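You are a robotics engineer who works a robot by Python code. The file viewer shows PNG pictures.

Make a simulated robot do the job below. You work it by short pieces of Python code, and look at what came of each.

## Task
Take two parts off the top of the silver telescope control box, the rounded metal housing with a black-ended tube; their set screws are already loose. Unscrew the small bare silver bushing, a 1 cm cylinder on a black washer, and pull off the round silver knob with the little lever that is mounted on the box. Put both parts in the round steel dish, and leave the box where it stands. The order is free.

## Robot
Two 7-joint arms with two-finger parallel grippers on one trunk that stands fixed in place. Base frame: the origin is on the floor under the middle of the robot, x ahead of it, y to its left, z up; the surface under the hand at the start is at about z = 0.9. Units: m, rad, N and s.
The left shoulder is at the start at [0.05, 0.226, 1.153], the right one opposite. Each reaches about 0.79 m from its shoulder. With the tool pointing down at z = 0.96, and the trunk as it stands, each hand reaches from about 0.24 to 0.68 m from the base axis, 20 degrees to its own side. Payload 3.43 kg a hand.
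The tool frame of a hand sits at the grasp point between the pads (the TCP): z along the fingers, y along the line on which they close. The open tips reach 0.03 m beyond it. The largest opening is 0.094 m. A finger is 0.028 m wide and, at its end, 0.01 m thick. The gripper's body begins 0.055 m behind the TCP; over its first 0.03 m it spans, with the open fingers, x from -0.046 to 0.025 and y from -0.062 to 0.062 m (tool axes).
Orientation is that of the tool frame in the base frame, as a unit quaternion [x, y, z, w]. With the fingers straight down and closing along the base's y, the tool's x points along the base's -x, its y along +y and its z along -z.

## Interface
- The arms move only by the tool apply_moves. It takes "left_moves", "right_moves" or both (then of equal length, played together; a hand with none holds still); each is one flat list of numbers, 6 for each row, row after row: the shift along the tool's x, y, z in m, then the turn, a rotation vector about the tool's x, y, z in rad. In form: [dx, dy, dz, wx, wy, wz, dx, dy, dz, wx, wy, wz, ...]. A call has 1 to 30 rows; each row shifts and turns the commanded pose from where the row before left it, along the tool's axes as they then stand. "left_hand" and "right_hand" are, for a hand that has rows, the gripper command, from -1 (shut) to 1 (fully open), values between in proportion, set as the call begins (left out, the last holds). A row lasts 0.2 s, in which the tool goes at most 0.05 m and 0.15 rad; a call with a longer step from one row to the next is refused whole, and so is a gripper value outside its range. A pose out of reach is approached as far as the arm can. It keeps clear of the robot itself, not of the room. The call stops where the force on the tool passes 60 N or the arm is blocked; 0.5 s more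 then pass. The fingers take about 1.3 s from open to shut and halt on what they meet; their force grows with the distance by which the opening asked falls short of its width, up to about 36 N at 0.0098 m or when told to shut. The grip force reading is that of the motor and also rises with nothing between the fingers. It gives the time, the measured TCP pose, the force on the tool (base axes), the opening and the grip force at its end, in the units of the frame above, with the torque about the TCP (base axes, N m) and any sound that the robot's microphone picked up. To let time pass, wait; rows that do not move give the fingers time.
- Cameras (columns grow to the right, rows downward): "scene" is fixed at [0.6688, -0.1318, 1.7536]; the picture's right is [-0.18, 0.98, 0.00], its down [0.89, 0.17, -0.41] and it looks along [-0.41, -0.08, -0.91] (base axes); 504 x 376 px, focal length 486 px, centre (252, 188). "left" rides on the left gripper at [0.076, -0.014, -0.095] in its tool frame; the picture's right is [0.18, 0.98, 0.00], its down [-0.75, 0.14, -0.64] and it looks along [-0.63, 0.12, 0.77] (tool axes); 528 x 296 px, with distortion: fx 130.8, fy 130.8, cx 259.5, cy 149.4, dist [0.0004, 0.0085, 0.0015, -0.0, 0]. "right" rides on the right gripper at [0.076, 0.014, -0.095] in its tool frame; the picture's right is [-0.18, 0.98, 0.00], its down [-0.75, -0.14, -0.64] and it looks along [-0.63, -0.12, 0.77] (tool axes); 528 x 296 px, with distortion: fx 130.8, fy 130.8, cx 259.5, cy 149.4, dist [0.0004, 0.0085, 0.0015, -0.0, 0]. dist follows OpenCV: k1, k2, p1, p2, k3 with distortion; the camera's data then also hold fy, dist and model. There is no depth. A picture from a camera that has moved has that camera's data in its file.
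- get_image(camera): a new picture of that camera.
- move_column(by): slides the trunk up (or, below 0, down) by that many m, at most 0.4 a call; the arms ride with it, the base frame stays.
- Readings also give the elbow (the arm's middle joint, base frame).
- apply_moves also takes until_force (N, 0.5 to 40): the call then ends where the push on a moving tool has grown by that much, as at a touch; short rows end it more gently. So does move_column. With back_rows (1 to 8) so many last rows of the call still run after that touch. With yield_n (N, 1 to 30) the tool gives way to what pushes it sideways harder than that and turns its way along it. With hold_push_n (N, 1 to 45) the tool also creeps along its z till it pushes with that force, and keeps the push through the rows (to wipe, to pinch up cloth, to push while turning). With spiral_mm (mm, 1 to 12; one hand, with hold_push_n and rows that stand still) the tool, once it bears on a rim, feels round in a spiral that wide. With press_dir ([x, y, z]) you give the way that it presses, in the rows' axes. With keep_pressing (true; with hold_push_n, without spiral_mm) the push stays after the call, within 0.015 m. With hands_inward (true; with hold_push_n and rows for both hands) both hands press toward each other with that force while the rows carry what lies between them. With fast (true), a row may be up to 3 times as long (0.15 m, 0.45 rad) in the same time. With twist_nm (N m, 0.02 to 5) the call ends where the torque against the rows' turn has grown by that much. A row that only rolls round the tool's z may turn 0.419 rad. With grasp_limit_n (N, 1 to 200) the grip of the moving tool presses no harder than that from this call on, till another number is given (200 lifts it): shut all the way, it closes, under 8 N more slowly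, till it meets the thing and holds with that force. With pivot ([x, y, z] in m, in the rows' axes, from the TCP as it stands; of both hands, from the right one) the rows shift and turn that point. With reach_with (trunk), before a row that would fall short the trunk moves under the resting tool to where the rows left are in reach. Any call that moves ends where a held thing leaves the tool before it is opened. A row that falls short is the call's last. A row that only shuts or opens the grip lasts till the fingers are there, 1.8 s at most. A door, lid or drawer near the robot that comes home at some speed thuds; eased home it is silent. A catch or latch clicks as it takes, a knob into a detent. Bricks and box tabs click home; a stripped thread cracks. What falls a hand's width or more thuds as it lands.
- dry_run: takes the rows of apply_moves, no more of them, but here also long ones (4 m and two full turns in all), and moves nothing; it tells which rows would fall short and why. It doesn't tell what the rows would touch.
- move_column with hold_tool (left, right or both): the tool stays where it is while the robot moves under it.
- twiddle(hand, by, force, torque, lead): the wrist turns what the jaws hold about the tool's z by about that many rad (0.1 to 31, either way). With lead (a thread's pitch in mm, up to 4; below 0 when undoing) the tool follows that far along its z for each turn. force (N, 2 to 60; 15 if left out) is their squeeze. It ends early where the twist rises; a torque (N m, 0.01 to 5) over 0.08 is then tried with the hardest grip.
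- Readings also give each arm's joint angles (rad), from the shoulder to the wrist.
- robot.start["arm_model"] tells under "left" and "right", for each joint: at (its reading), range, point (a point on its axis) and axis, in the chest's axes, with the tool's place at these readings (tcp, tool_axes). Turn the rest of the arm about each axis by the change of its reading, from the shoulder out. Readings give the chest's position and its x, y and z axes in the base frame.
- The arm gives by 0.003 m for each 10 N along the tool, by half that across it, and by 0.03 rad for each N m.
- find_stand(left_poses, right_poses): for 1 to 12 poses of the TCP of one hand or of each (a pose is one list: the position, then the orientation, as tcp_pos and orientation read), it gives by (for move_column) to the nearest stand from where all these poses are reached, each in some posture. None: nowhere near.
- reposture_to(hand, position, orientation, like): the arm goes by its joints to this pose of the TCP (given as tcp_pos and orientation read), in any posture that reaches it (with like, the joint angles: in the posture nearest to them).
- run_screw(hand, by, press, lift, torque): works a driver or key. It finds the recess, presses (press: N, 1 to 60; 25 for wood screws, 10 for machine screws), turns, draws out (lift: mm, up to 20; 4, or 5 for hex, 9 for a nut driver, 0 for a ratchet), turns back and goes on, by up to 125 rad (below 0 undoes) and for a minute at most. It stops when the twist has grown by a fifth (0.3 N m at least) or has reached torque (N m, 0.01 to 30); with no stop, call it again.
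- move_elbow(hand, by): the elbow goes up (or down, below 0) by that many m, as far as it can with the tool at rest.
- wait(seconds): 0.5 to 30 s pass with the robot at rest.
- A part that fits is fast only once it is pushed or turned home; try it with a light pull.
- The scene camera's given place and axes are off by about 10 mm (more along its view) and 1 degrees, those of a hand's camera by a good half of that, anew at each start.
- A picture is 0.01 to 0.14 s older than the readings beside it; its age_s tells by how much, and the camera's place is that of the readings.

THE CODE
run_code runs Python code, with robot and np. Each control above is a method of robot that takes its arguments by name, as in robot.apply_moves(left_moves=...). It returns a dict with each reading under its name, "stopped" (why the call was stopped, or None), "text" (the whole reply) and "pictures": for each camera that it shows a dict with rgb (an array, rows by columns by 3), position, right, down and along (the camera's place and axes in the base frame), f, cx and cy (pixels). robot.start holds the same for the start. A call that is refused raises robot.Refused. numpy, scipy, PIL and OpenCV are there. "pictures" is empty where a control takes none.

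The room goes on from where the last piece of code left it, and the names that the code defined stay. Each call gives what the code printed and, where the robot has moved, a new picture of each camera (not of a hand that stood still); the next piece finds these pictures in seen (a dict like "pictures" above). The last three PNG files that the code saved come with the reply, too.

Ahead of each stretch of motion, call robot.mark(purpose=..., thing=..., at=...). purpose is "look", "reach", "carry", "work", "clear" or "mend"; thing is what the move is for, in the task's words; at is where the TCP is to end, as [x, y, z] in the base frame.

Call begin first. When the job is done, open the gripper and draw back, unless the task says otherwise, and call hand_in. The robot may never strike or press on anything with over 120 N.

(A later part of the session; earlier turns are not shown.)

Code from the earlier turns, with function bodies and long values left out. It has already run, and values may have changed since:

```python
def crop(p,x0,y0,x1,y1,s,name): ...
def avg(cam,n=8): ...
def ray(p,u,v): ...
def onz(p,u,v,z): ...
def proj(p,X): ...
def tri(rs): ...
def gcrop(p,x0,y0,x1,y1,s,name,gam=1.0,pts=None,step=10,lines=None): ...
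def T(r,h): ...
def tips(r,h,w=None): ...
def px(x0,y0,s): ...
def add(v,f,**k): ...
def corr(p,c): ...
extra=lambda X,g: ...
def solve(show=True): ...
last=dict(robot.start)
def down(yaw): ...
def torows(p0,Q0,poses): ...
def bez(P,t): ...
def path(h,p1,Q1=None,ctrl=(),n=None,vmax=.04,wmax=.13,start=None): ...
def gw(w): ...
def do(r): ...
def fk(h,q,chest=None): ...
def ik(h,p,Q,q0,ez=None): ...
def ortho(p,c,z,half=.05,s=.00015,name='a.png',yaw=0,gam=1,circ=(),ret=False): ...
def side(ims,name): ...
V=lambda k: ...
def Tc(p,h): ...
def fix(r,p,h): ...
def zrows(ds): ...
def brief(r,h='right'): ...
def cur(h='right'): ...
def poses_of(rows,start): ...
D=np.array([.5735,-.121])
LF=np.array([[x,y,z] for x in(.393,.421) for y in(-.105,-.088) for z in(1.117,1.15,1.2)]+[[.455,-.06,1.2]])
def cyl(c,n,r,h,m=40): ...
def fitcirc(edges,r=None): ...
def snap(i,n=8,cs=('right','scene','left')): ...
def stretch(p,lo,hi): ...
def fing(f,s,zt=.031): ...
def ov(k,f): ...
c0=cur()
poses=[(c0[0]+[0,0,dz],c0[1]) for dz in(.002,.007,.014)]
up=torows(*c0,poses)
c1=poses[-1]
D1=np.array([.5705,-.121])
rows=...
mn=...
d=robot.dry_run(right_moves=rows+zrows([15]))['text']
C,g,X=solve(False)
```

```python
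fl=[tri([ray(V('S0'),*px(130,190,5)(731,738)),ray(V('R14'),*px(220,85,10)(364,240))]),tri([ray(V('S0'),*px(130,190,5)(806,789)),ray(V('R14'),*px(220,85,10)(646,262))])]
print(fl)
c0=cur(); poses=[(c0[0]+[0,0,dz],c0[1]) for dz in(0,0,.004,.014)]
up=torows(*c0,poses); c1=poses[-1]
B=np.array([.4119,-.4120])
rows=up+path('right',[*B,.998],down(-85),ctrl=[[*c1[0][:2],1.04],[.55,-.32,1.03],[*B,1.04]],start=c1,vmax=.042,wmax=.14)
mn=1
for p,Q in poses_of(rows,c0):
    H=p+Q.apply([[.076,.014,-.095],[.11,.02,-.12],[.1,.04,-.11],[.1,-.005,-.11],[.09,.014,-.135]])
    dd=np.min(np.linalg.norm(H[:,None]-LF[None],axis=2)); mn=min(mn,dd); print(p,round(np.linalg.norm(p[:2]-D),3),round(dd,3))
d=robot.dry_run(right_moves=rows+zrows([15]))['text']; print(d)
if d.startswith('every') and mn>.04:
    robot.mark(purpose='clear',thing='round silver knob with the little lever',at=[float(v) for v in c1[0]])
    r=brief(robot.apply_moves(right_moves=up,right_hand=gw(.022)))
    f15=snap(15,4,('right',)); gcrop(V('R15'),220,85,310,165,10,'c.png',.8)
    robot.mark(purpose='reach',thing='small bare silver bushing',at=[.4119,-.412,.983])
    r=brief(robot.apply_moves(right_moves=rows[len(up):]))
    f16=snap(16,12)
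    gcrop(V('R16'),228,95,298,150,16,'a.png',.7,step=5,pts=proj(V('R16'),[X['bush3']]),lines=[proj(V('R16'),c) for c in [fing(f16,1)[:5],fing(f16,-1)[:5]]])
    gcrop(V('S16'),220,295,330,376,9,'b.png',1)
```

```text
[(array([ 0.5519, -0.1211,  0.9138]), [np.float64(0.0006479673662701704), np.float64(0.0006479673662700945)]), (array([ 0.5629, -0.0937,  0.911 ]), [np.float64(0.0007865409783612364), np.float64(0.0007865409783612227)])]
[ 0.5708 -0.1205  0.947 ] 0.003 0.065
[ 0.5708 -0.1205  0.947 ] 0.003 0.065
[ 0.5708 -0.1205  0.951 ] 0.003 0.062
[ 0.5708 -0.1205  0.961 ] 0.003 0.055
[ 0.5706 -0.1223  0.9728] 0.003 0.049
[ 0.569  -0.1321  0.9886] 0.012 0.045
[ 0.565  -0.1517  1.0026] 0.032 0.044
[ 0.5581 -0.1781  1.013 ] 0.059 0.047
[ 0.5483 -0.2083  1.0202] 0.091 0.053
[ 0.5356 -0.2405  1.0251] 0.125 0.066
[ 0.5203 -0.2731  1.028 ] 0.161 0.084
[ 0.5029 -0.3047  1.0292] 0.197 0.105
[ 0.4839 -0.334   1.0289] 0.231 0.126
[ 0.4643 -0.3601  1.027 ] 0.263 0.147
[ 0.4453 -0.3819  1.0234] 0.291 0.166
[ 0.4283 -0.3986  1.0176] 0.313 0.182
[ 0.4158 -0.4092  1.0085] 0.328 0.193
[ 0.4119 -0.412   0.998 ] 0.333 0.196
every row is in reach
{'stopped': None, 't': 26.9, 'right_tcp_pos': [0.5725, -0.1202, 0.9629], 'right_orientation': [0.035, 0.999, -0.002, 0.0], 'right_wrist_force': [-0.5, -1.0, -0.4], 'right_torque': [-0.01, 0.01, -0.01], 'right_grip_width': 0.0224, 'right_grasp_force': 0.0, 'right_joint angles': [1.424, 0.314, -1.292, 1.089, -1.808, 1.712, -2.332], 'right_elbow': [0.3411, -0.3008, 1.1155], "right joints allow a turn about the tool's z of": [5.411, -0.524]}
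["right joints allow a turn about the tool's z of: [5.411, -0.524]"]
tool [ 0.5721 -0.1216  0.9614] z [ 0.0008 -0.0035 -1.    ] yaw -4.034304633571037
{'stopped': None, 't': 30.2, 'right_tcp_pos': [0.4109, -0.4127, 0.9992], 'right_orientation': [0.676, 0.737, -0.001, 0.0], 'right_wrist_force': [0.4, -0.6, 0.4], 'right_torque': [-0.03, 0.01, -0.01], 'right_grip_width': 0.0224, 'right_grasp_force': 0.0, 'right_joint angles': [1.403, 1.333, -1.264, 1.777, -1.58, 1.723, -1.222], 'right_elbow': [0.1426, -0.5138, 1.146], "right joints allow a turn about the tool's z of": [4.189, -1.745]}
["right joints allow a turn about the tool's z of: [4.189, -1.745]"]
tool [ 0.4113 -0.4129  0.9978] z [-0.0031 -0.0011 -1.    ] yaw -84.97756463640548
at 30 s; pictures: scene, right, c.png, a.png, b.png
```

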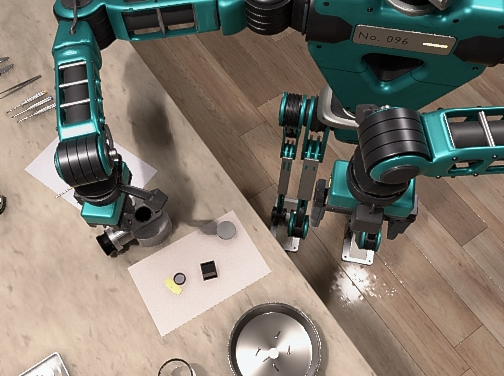

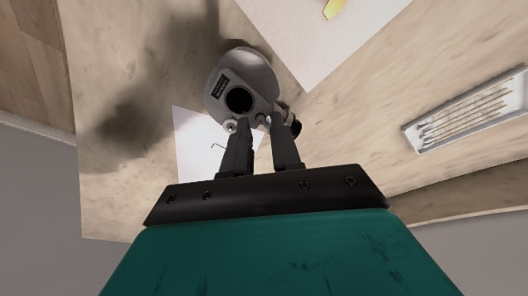

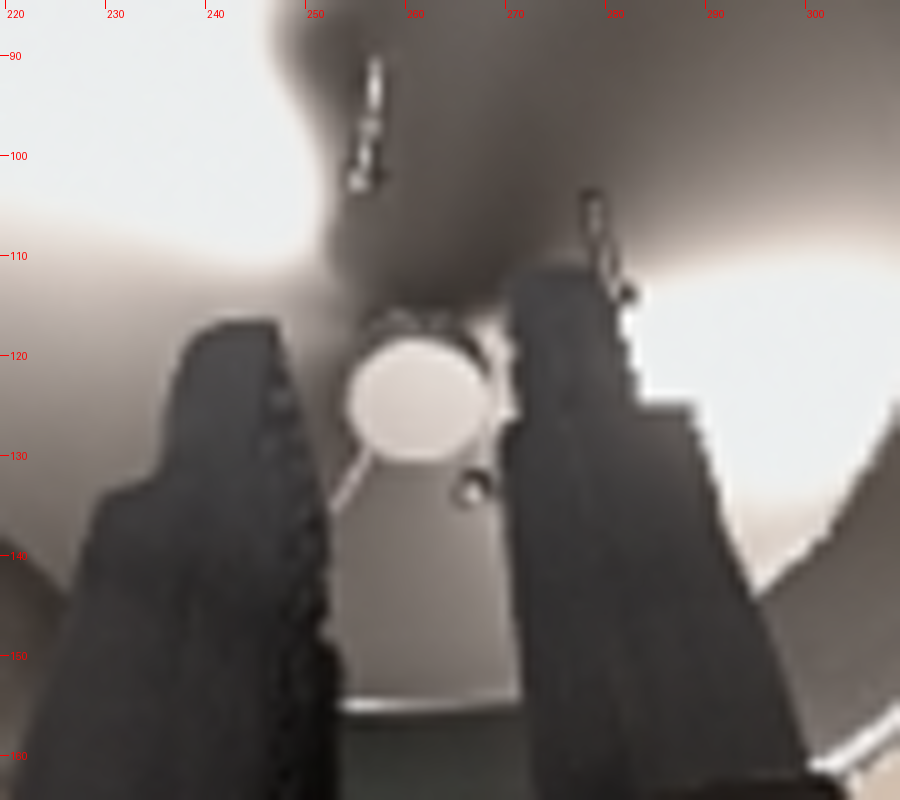

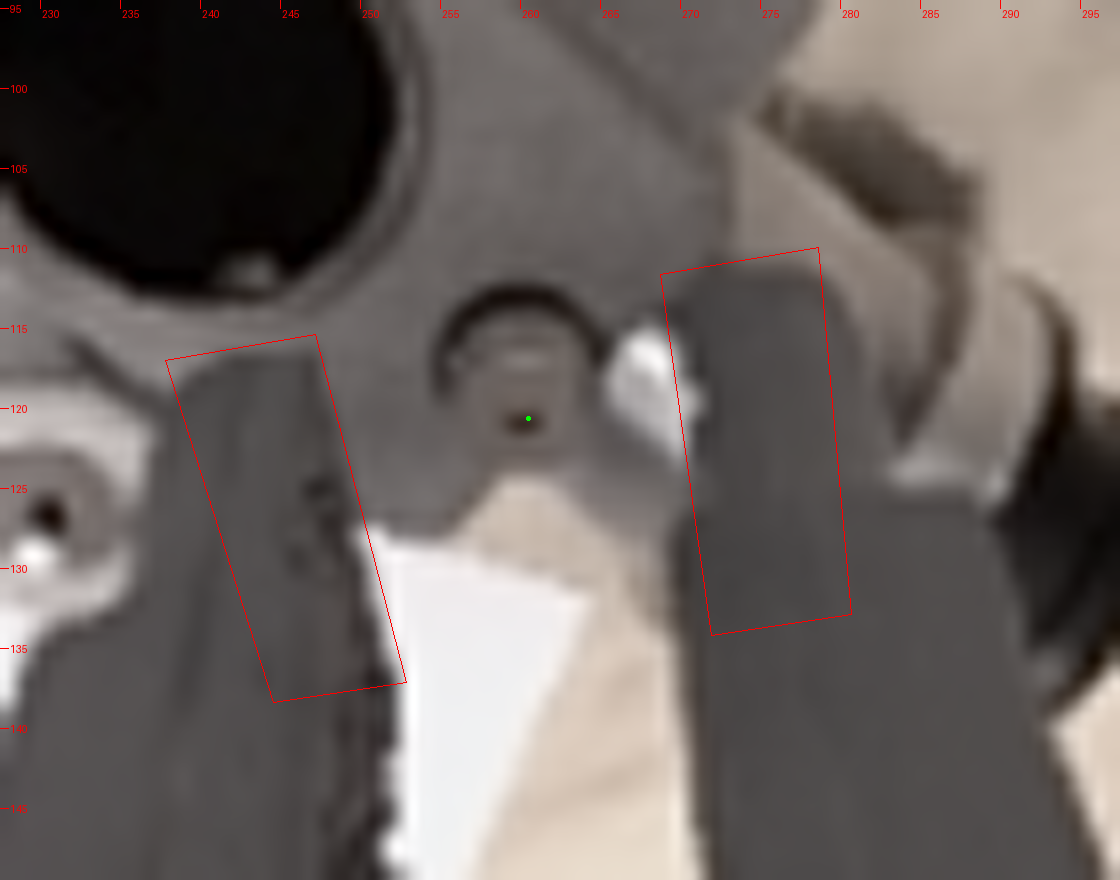

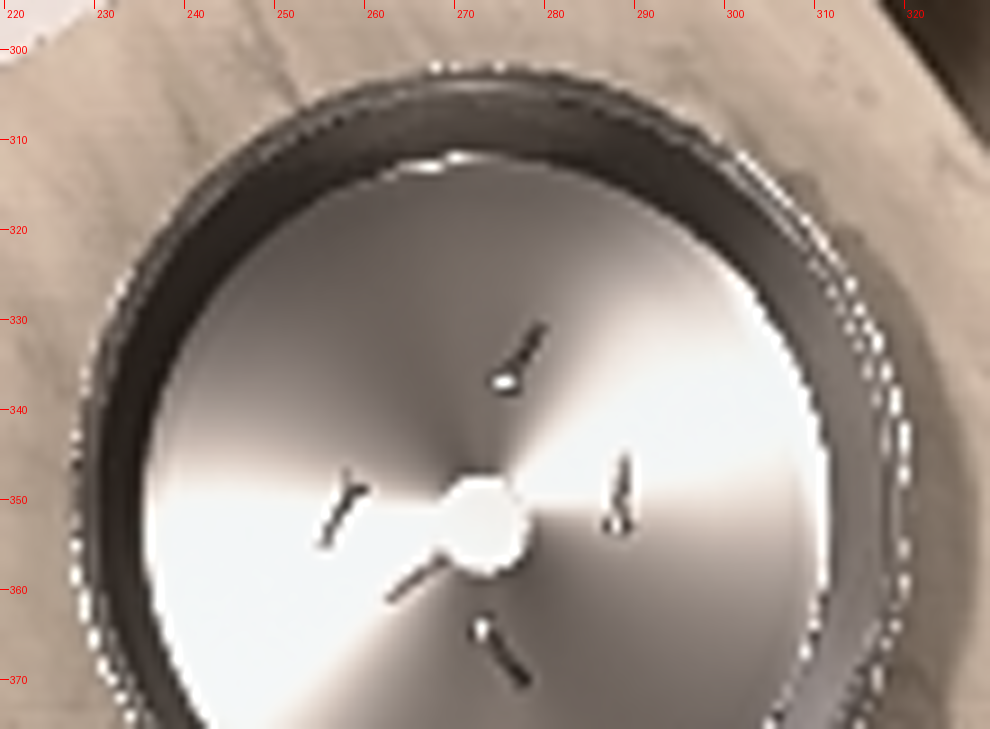

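```python
add('R16',px(228,95,16),bush3=(522,423,.3))
extra=lambda X,g:list((X['bush3']-X['bush2'])/np.array([.0004,.0004,.0001]))+[(X['bush'][2]-X['bush2'][2])/.0001]
C,g,X=solve(False); print(C['right'],g,{k:X[k] for k in('bush','bush2','bush3')})
t,Q=T(f16,'right'); b=onz(V('R16'),*px(228,95,16)(522,423),X['bush3'][2]); print(b,Q.inv().apply(b-t),Q.inv().apply(X['bush3']-t))
Bp=(b+X['bush3'])/2
rows=path('right',[Bp[0],Bp[1],.9832],down(-85),start=(t,Q),n=6,ctrl=[[Bp[0],Bp[1],.993]])
r=brief(robot.apply_moves(right_moves=rows,right_hand=gw(.018),until_force=3))
f17=snap(17,12)
t,Q=T(f17,'right'); print(Q.inv().apply(Bp-t))
gcrop(V('R17'),228,95,298,150,16,'a.png',.7,step=5,pts=proj(V('R17'),[Bp]),lines=[proj(V('R17'),c) for c in [fing(f17,1)[:5],fing(f17,-1)[:5]]])
gcrop(V('L17'),0,15,70,75,14,'b.png',.8,step=5,lines=[proj(V('L17'),c) for c in [fing(f17,1)[:5],fing(f17,-1)[:5]]])
gcrop(V('S17'),95,185,180,260,12,'c.png',.8)
```

```text
[-0.0022  0.0016  0.0027 -0.0193  0.009   0.    ] [0.9004 0.0136] {'bush': array([ 0.4107, -0.4113,  0.9585]), 'bush2': array([ 0.4115, -0.4117,  0.9585]), 'bush3': array([ 0.4113, -0.4119,  0.9585])}
[ 0.4112 -0.4121  0.9585] [0.0008 0.0001 0.0393] [0.001  0.0003 0.0393]
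{'stopped': None, 't': 31.7, 'right_tcp_pos': [0.4122, -0.4121, 0.9839], 'right_orientation': [0.676, 0.737, -0.001, -0.001], 'right_wrist_force': [0.0, 0.4, -0.3], 'right_torque': [0.0, 0.02, -0.02], 'right_grip_width': 0.0181, 'right_grasp_force': 0.1, 'right_joint angles': [1.374, 1.335, -1.278, 1.777, -1.593, 1.682, -1.223], 'right_elbow': [0.1381, -0.5153, 1.1431], "right joints allow a turn about the tool's z of": [4.189, -1.745]}
["right joints allow a turn about the tool's z of: [4.189, -1.745]"]
tool [ 0.4123 -0.4123  0.9833] z [-0.0047 -0.0003 -1.    ] yaw -84.99475876385776
[ 0.0004 -0.0009  0.0248]
at 32 s; pictures: scene, right, a.png, b.png, c.png
```

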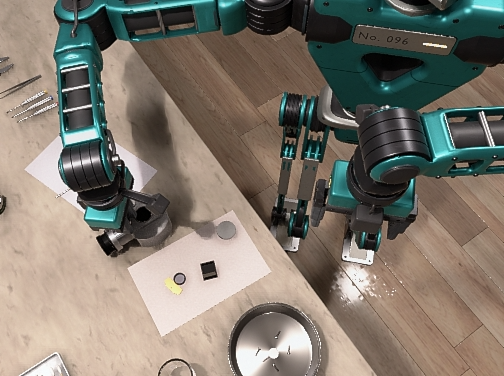

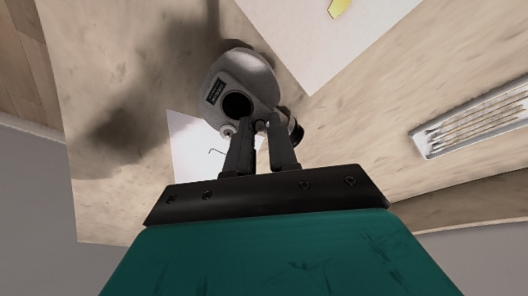

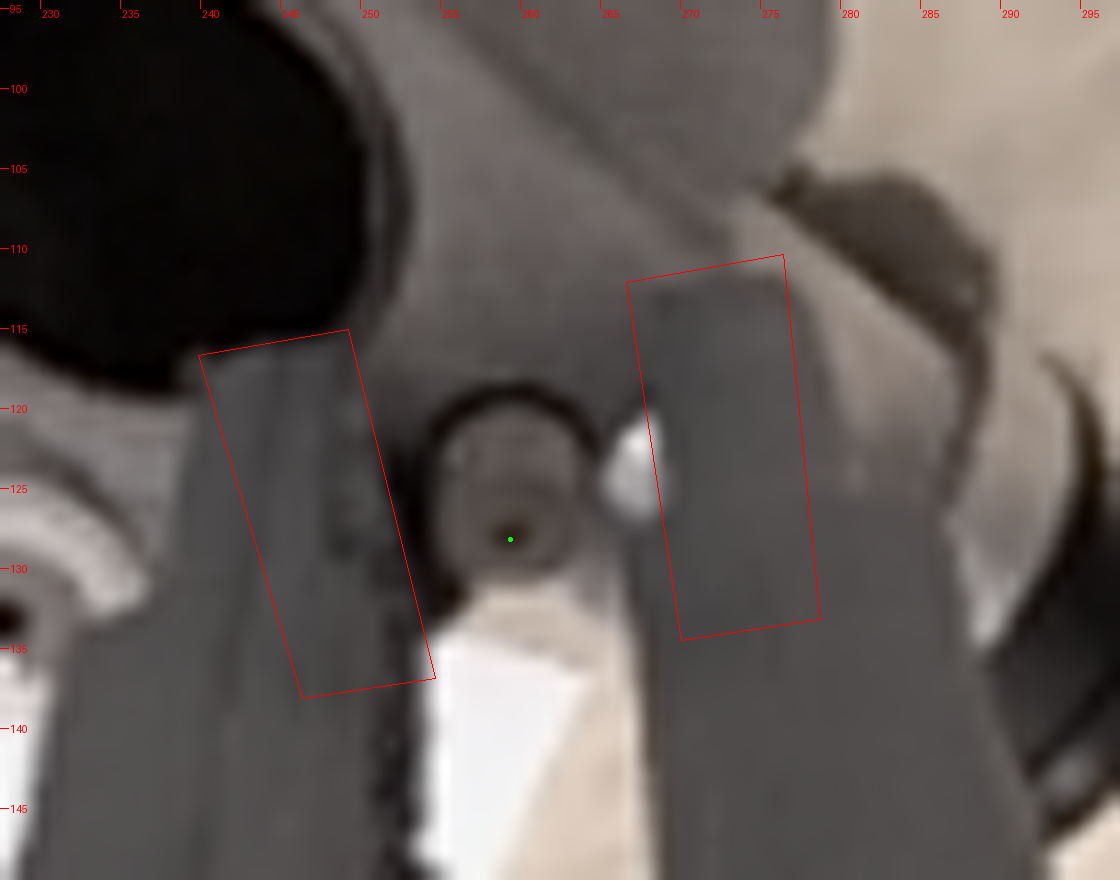

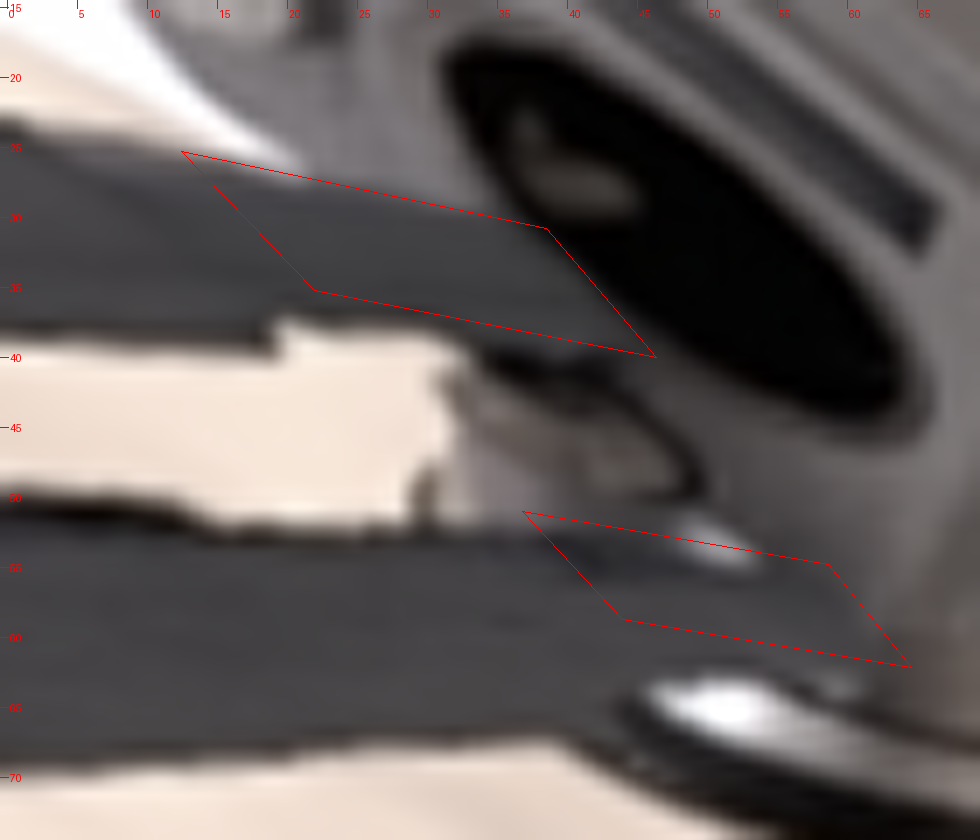

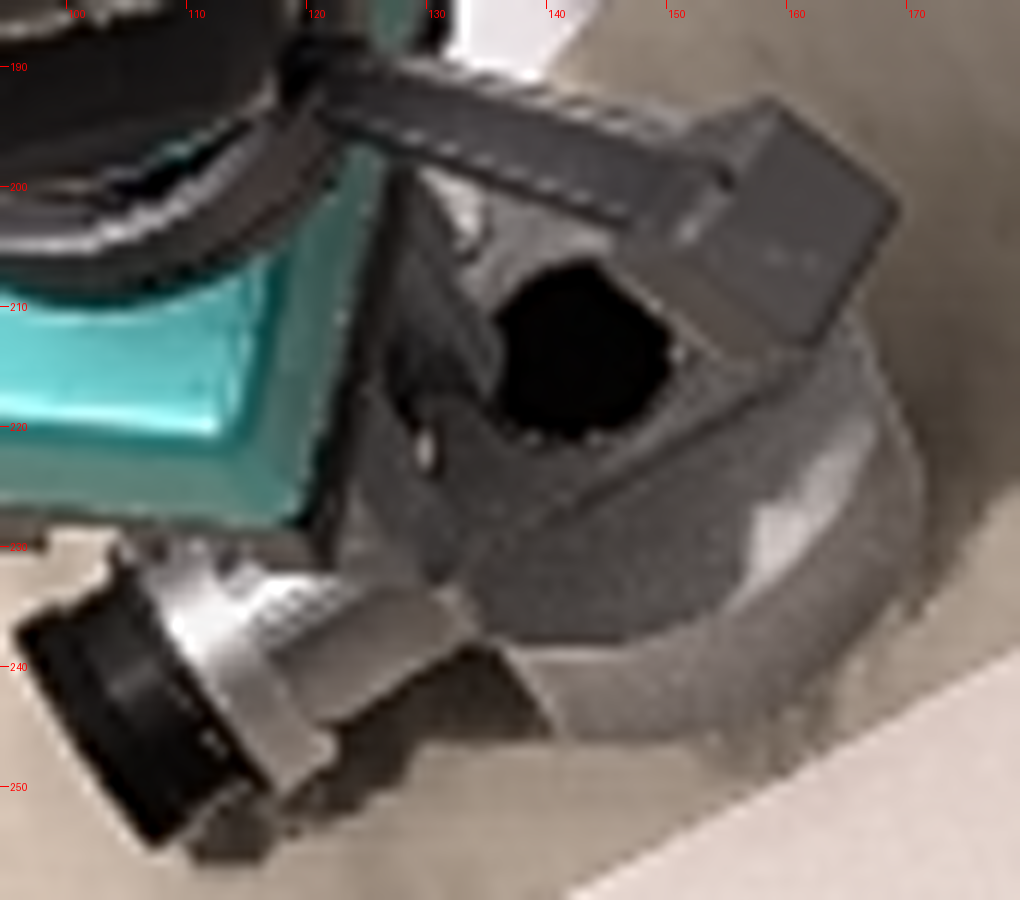

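```python
robot.mark(purpose='work',thing='small bare silver bushing',at=[.4114,-.412,.984])
r=brief(robot.apply_moves(right_moves=[.0003,-.0007,.0005,0,0,0]+zrows([0,0]),right_hand=-1,grasp_limit_n=15))
r=brief(robot.apply_moves(right_moves=[0,0,0,0,0,-.08, 0,0,0,0,0,-.12, 0,0,0,0,0,-.12]))
f18=snap(18,8)
t,Q=T(f18,'right'); print(Q.inv().apply(Bp-t))
gcrop(V('R18'),228,95,298,150,16,'a.png',.7,step=5,pts=proj(V('R18'),[Bp]))
gcrop(V('S18'),95,185,180,260,12,'c.png',.8)
```

```text
{'stopped': None, 't': 33.5, 'right_tcp_pos': [0.412, -0.4121, 0.9838], 'right_orientation': [0.676, 0.737, -0.001, -0.001], 'right_wrist_force': [0.5, -0.9, -0.8], 'right_mean force': [0.34, 0.07, 0.41], 'right_torque': [-0.02, -0.01, -0.01], 'right_grip_width': 0.009, 'right_grasp_force': 22.6, 'right_joint angles': [1.374, 1.335, -1.278, 1.778, -1.595, 1.682, -1.223], 'right_elbow': [0.1396, -0.5185, 1.1443], "right joints allow a turn about the tool's z of": [4.189, -1.745]}
["right joints allow a turn about the tool's z of: [4.189, -1.745]"]
{'stopped': None, 't': 34.5, 'right_tcp_pos': [0.4119, -0.4105, 0.9839], 'right_orientation': [0.549, 0.836, 0.0, 0.0], 'right_wrist_force': [1.4, 0.2, 0.1], 'right_torque': [-0.01, -0.01, 0.03], 'right_grip_width': 0.009, 'right_grasp_force': 21.9, 'right_joint angles': [1.363, 1.339, -1.265, 1.785, -1.597, 1.681, -1.539], 'right_elbow': [0.1381, -0.5177, 1.1402], "right joints allow a turn about the tool's z of": [4.538, -1.396]}
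["right joints allow a turn about the tool's z of: [4.538, -1.396]"]
tool [ 0.4121 -0.4119  0.9819] z [ 0.0002 -0.0017 -1.    ] yaw -66.6671238719617
[ 0.0003 -0.0008  0.0235]
at 34 s; pictures: scene, right, a.png, c.png
```

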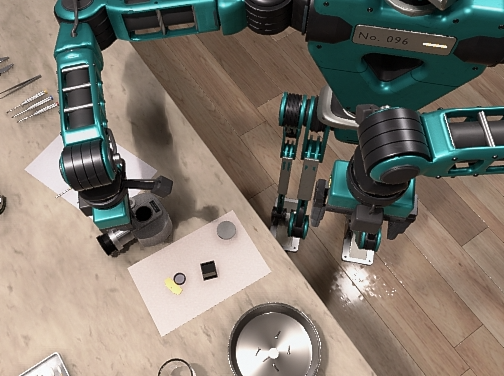

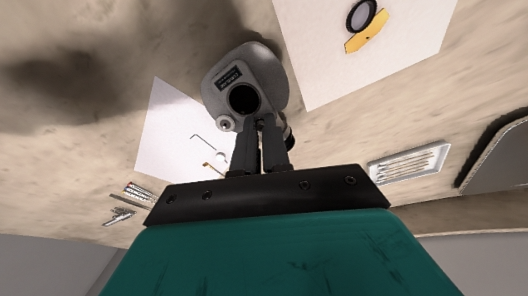

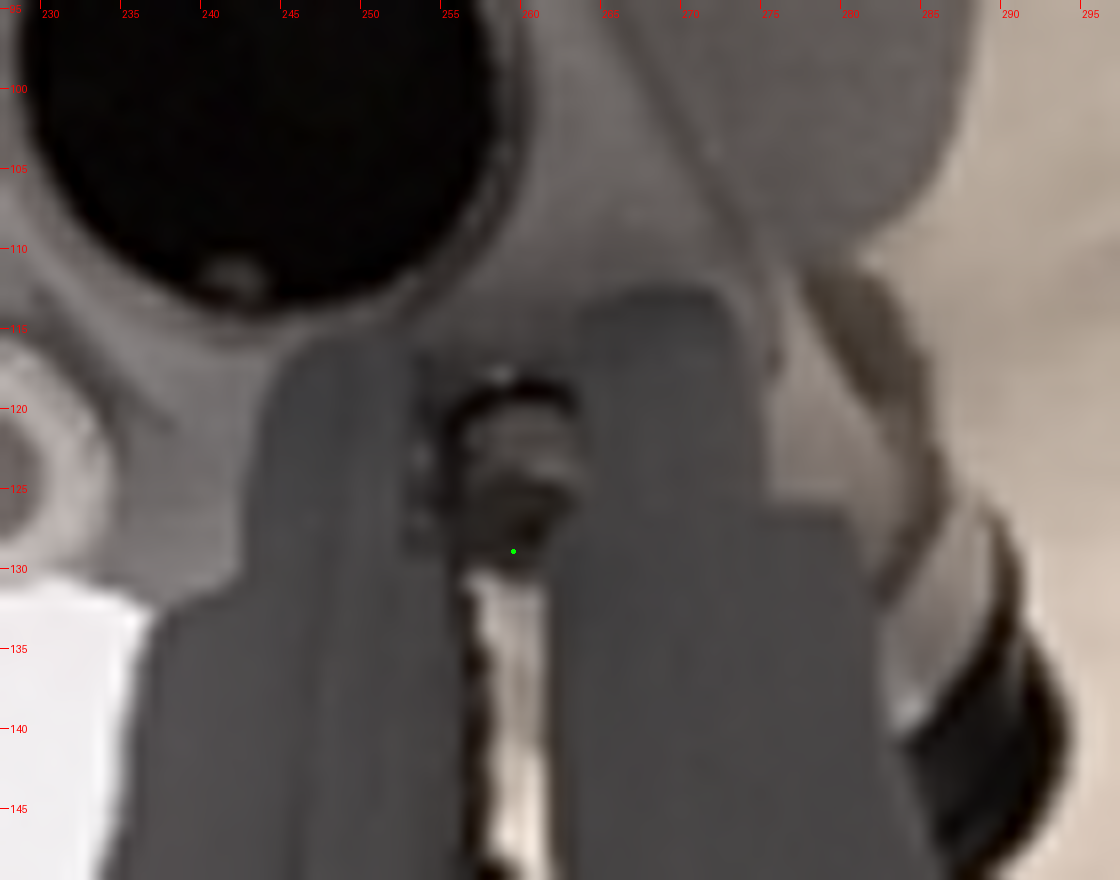

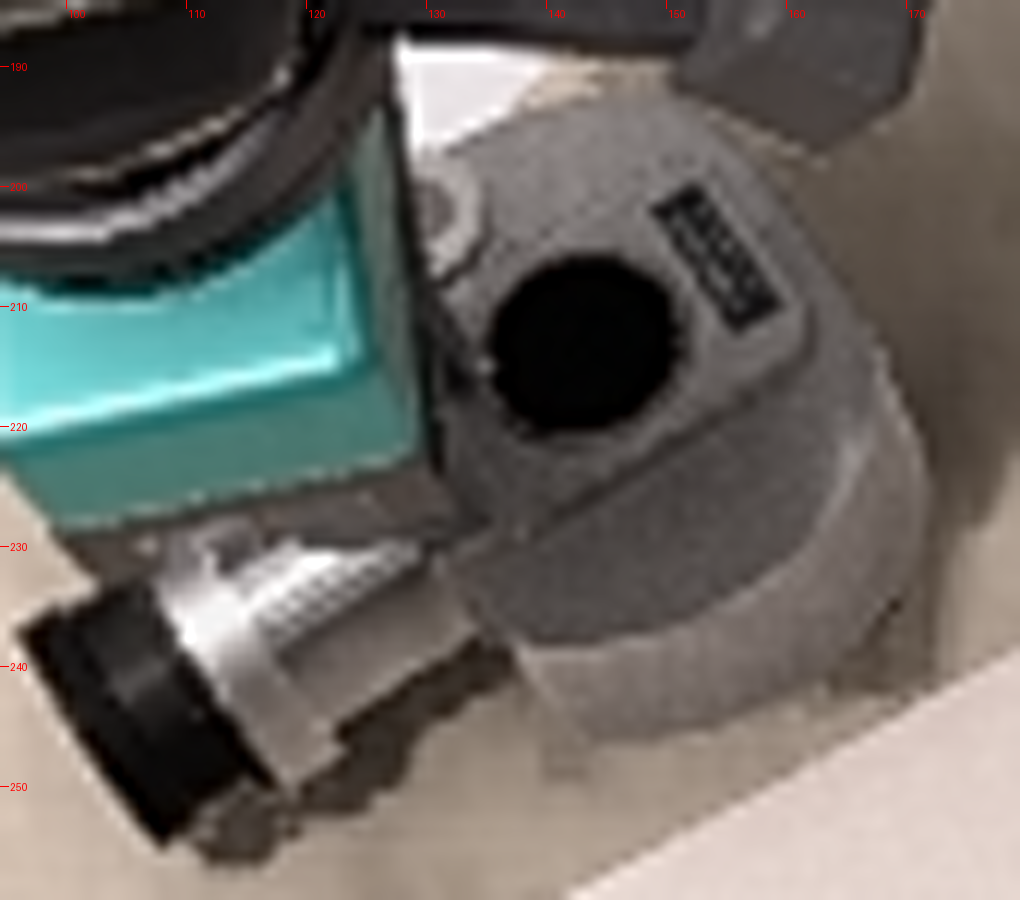

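```python
r=brief(robot.twiddle(hand='right',by=-6.3,force=14,lead=-.5))
f19=snap(19,8)
t,Q=T(f19,'right'); print(Q.inv().apply(Bp-t))
gcrop(V('R19'),228,95,298,150,16,'a.png',.7,step=5,pts=proj(V('R19'),[Bp]))
gcrop(V('L19'),0,15,70,75,14,'b.png',.8,step=5)
gcrop(V('S19'),95,185,180,260,12,'c.png',.8)
```

```text
{'stopped': None, 't': 54.2, 'right_tcp_pos': [0.4125, -0.4119, 0.9857], 'right_orientation': [0.541, 0.841, 0.001, 0.003], 'right_wrist_force': [0.1, 0.2, -0.8], 'right_mean force': [0.45, 0.1, -0.64], 'right_torque': [-0.03, 0.01, -0.01], 'right_grip_width': 0.0161, 'right_grasp_force': 0.0, 'right_joint angles': [1.098, 1.304, -0.942, 1.78, -1.658, 1.754, -1.569], 'right_elbow': [0.1413, -0.5142, 1.1232]}
['fingers rolled: -6.301', 'strokes: 3']
tool [ 0.4142 -0.4136  0.9851] z [ 0.0062  0.0007 -1.    ] yaw -65.38017367732081
[ 0.0027 -0.0022  0.0266]
at 54 s; pictures: scene, right, a.png, b.png, c.png
```

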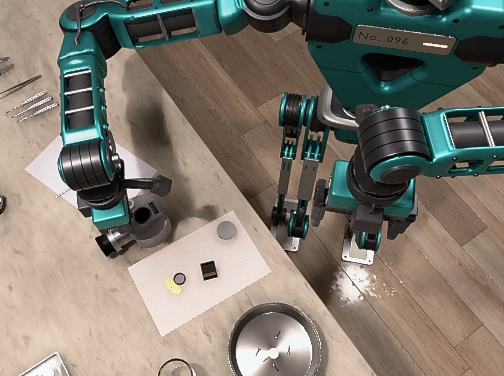

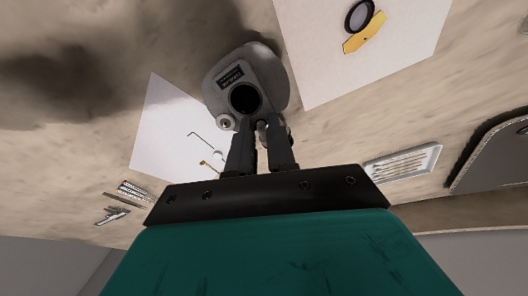

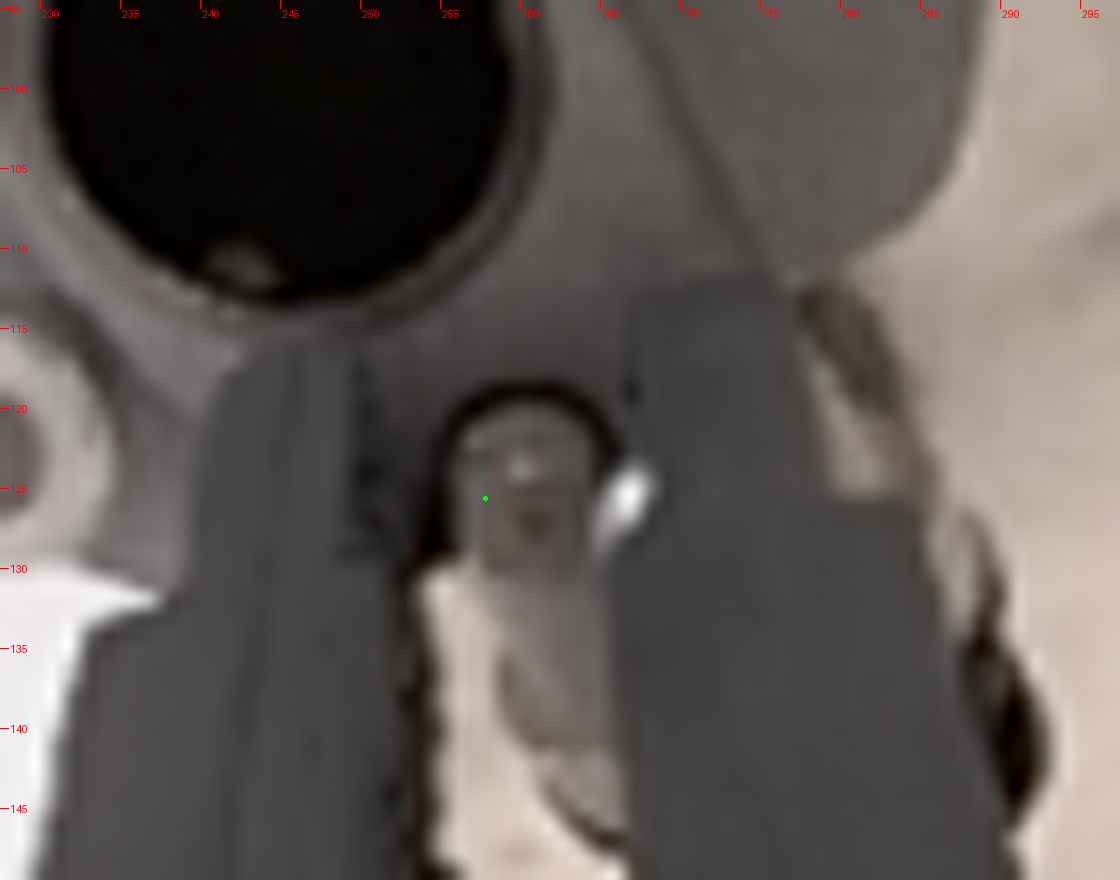

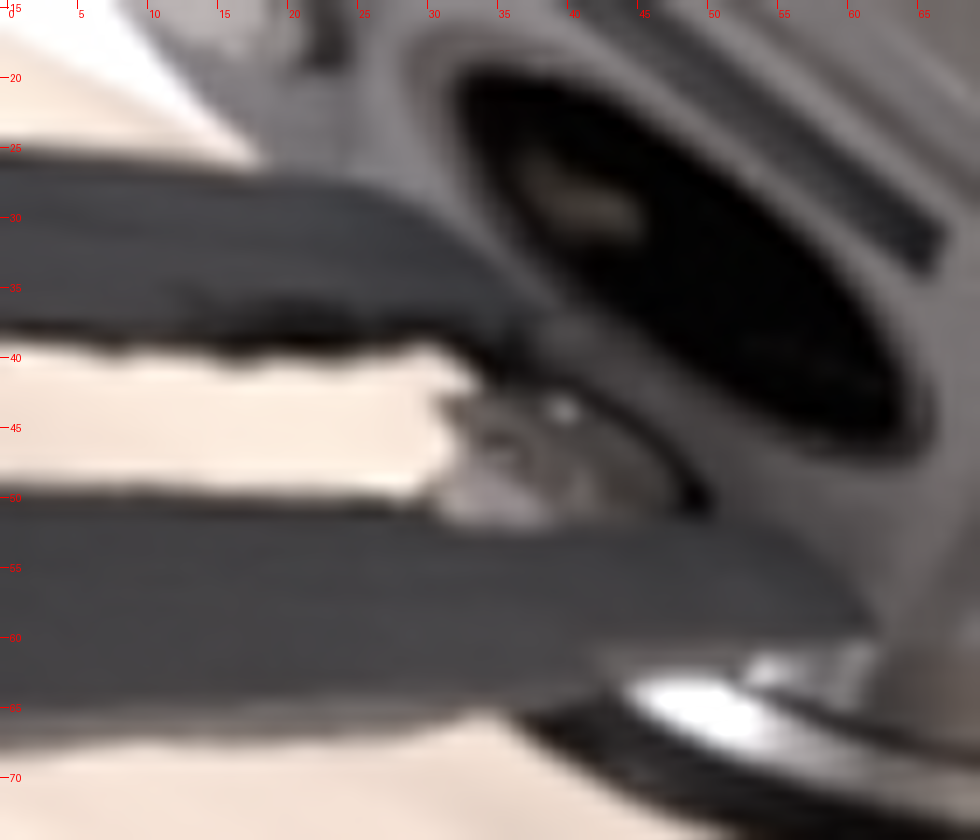

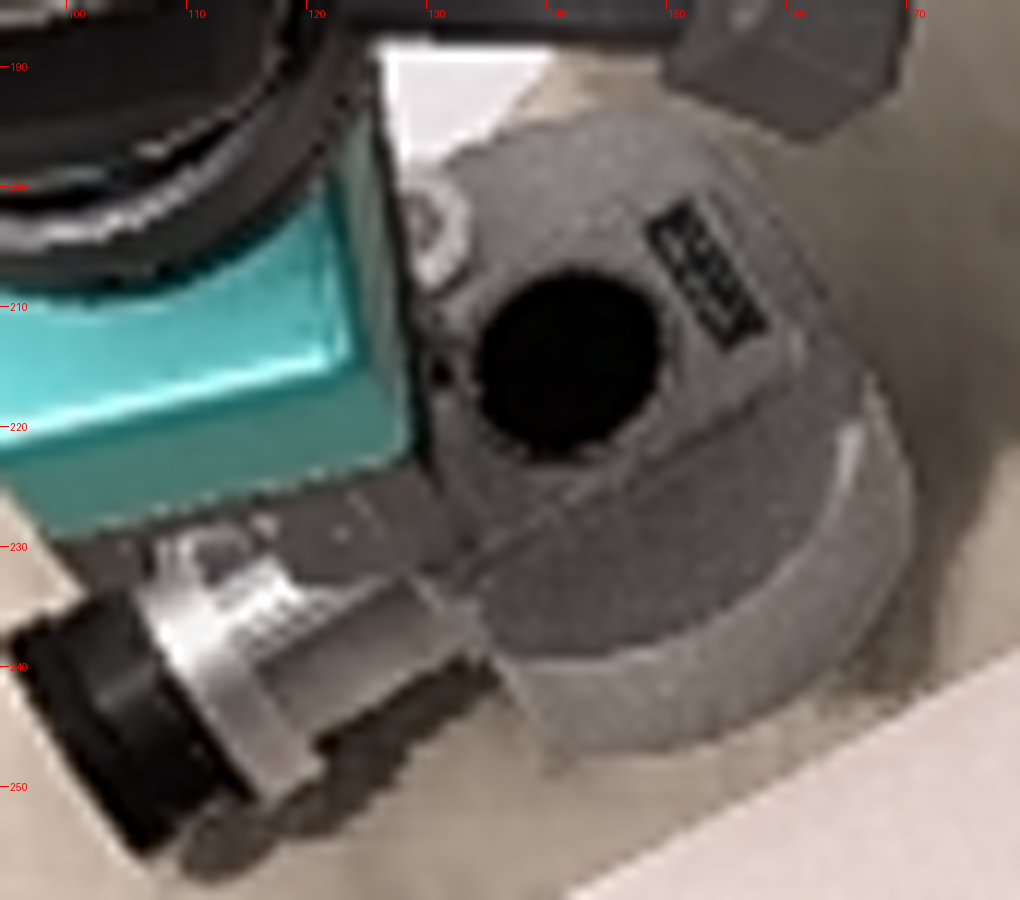

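```python
r=brief(robot.apply_moves(right_moves=[0,.0003,.0015,0,0,0]))
print(cur()[0])
r=brief(robot.twiddle(hand='right',by=-12.6,force=14,lead=-.5))
f20=snap(20,8)
t,Q=T(f20,'right'); print(Q.inv().apply(Bp-t))
gcrop(V('R20'),228,95,298,150,16,'a.png',.7,step=5)
gcrop(V('L20'),0,15,70,75,14,'b.png',.8,step=5)
gcrop(V('S20'),90,185,175,260,12,'c.png',.8)
```

```text
{'stopped': None, 't': 54.7, 'right_tcp_pos': [0.4127, -0.4105, 0.9838], 'right_orientation': [0.541, 0.841, 0.001, 0.003], 'right_wrist_force': [0.5, -0.2, -0.4], 'right_torque': [-0.01, -0.02, -0.04], 'right_grip_width': 0.0161, 'right_grasp_force': 0.0, 'right_joint angles': [1.096, 1.304, -0.944, 1.782, -1.66, 1.752, -1.567], 'right_elbow': [0.1413, -0.5142, 1.1232], "right joints allow a turn about the tool's z of": [4.538, -1.396]}
["right joints allow a turn about the tool's z of: [4.538, -1.396]"]
[ 0.4128 -0.4117  0.983 ]
{'stopped': None, 't': 93.1, 'right_tcp_pos': [0.4133, -0.4112, 0.985], 'right_orientation': [0.521, 0.854, 0.008, 0.001], 'right_wrist_force': [1.7, 0.6, 0.1], 'right_mean force': [0.19, -0.34, -0.43], 'right_torque': [0.03, 0.03, -0.02], 'right_grip_width': 0.0161, 'right_grasp_force': 0.0, 'right_joint angles': [0.93, 1.264, -0.728, 1.778, -1.698, 1.81, -1.628], 'right_elbow': [0.1426, -0.5118, 1.106]}
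['fingers rolled: -12.601', 'strokes: 5']
tool [ 0.4135 -0.4119  0.9849] z [ 0.0097  0.016  -0.9998] yaw -62.634962964402526
[ 0.0007 -0.0024  0.0264]
at 93 s; pictures: scene, a.png, b.png, c.png
```

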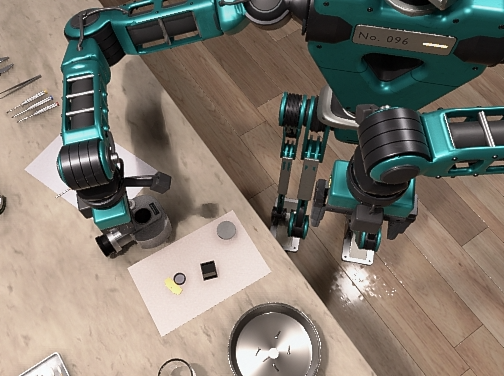

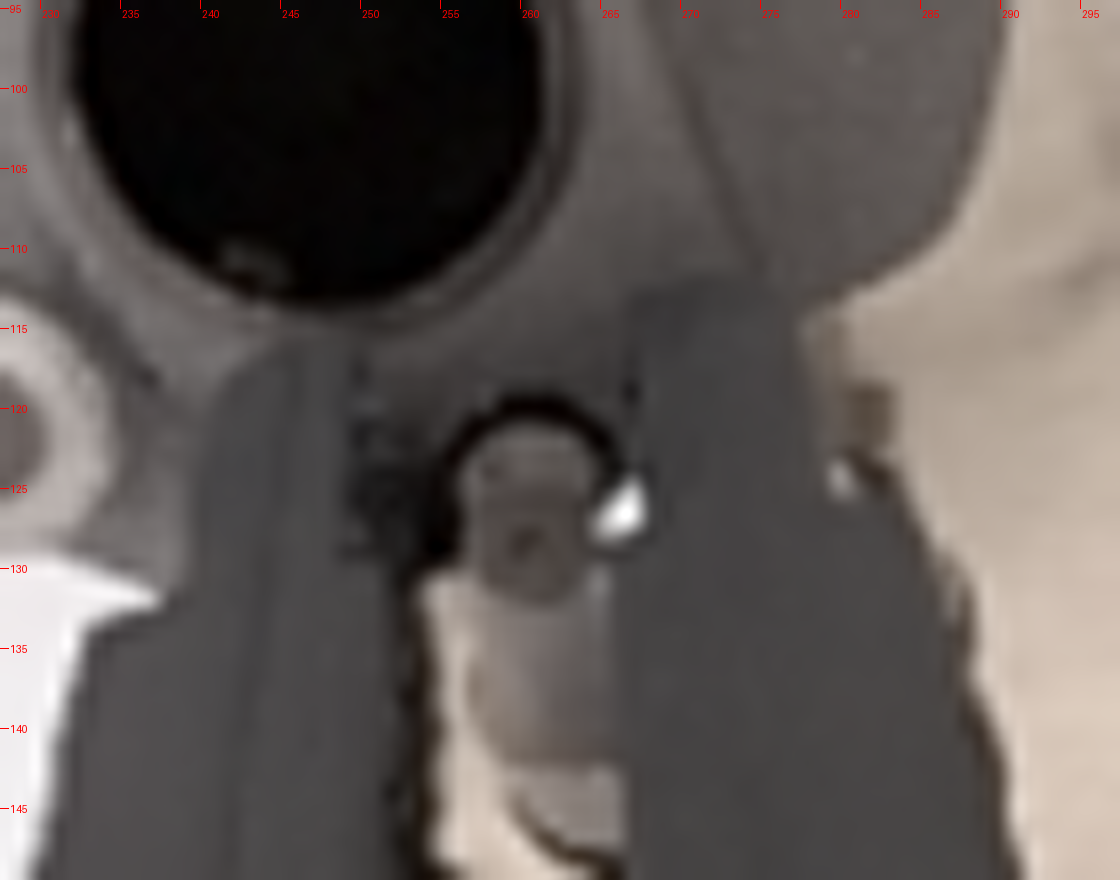

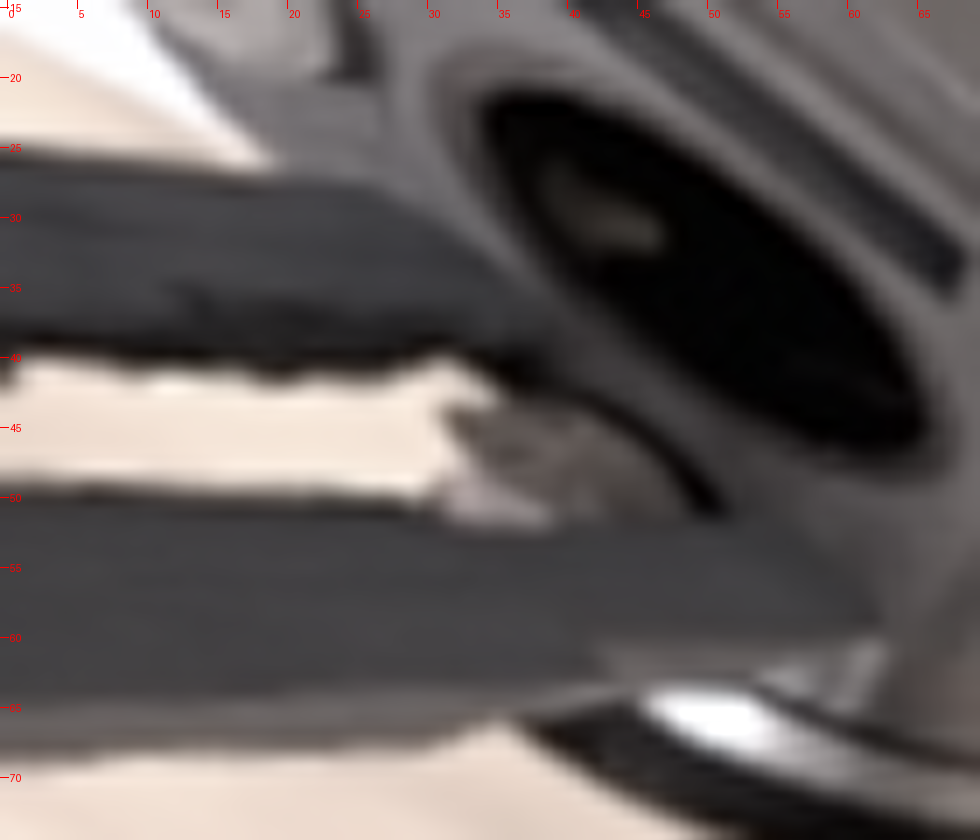

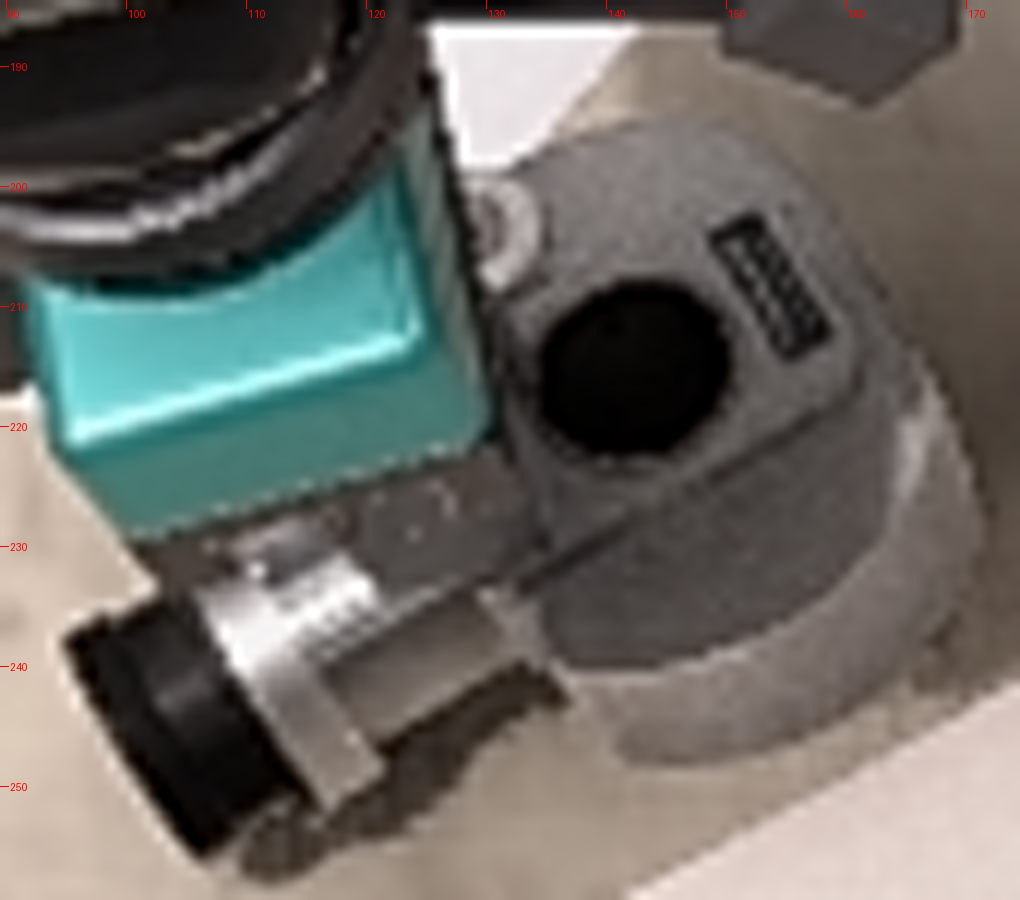

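```python
print(last['text'])
r=brief(robot.twiddle(hand='right',by=-12.6,force=14,lead=-.5))
f21=snap(21,12)
t,Q=T(f21,'right'); print(Q.inv().apply(Bp-t))
gcrop(stretch(V('R21'),0,130),240,105,280,145,24,'a.png',.8,step=5)
gcrop(stretch(V('L21'),0,200),20,30,65,65,20,'b.png',.8,step=5)
gcrop(V('S21'),90,185,175,260,12,'c.png',.8)
```

```text
t: 93.1
left_tcp_pos: [0.4073, -0.0413, 1.1469]
left_orientation: [-0.001, 1.0, -0.001, 0.0]
left_wrist_force: [-0.3, 0.3, 1.2]
left_mean force: [0.23, -0.16, -0.22]
left_torque: [-0.01, -0.02, 0.0]
left_grip_width: 0.094
left_grasp_force: 0.1
left_joint angles: [2.105, 0.099, -1.653, 1.405, -1.042, 1.634, -1.84]
left_elbow: [0.311, 0.2338, 1.3076]
right_tcp_pos: [0.4133, -0.4112, 0.985]
right_orientation: [0.521, 0.854, 0.008, 0.001]
right_wrist_force: [1.7, 0.6, 0.1]
right_mean force: [0.19, -0.34, -0.43]
right_torque: [0.03, 0.03, -0.02]
right_grip_width: 0.0161
right_grasp_force: 0.0
right_joint angles: [0.93, 1.264, -0.728, 1.778, -1.698, 1.81, -1.628]
right_elbow: [0.1426, -0.5118, 1.106]
trunk travel left (down, up): [-0.182, 0.085]
chest position: [0.0006, -0.0003, 1.1558]
chest axes: [[1.0, 0.0, 0.0], [0.0, 1.0, 0.0], [0.0, 0.0, 1.0]]
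fingers rolled: -12.601
strokes: 5
{'stopped': 'it has come off its thread and is still held', 't': 112.7, 'right_tcp_pos': [0.4128, -0.4103, 0.9913], 'right_orientation': [0.104, 0.995, 0.01, 0.0], 'right_wrist_force': [0.6, -0.1, 0.1], 'right_torque': [-0.02, 0.04, 0.02], 'right_grip_width': 0.0087, 'right_grasp_force': 22.9, 'right_joint angles': [0.944, 1.255, -0.719, 1.768, -1.693, 1.838, -2.515], 'right_elbow': [0.145, -0.5097, 1.1043]}
['fingers rolled: -7.156', 'strokes: 3', 'stopped: it has come off its thread and is still held']
tool [ 0.4138 -0.4121  0.9909] z [ 0.0005  0.0165 -0.9999] yaw -12.073596765704561
[ 0.0024 -0.001   0.0324]
at 113 s; pictures: scene, right, a.png, b.png, c.png
```

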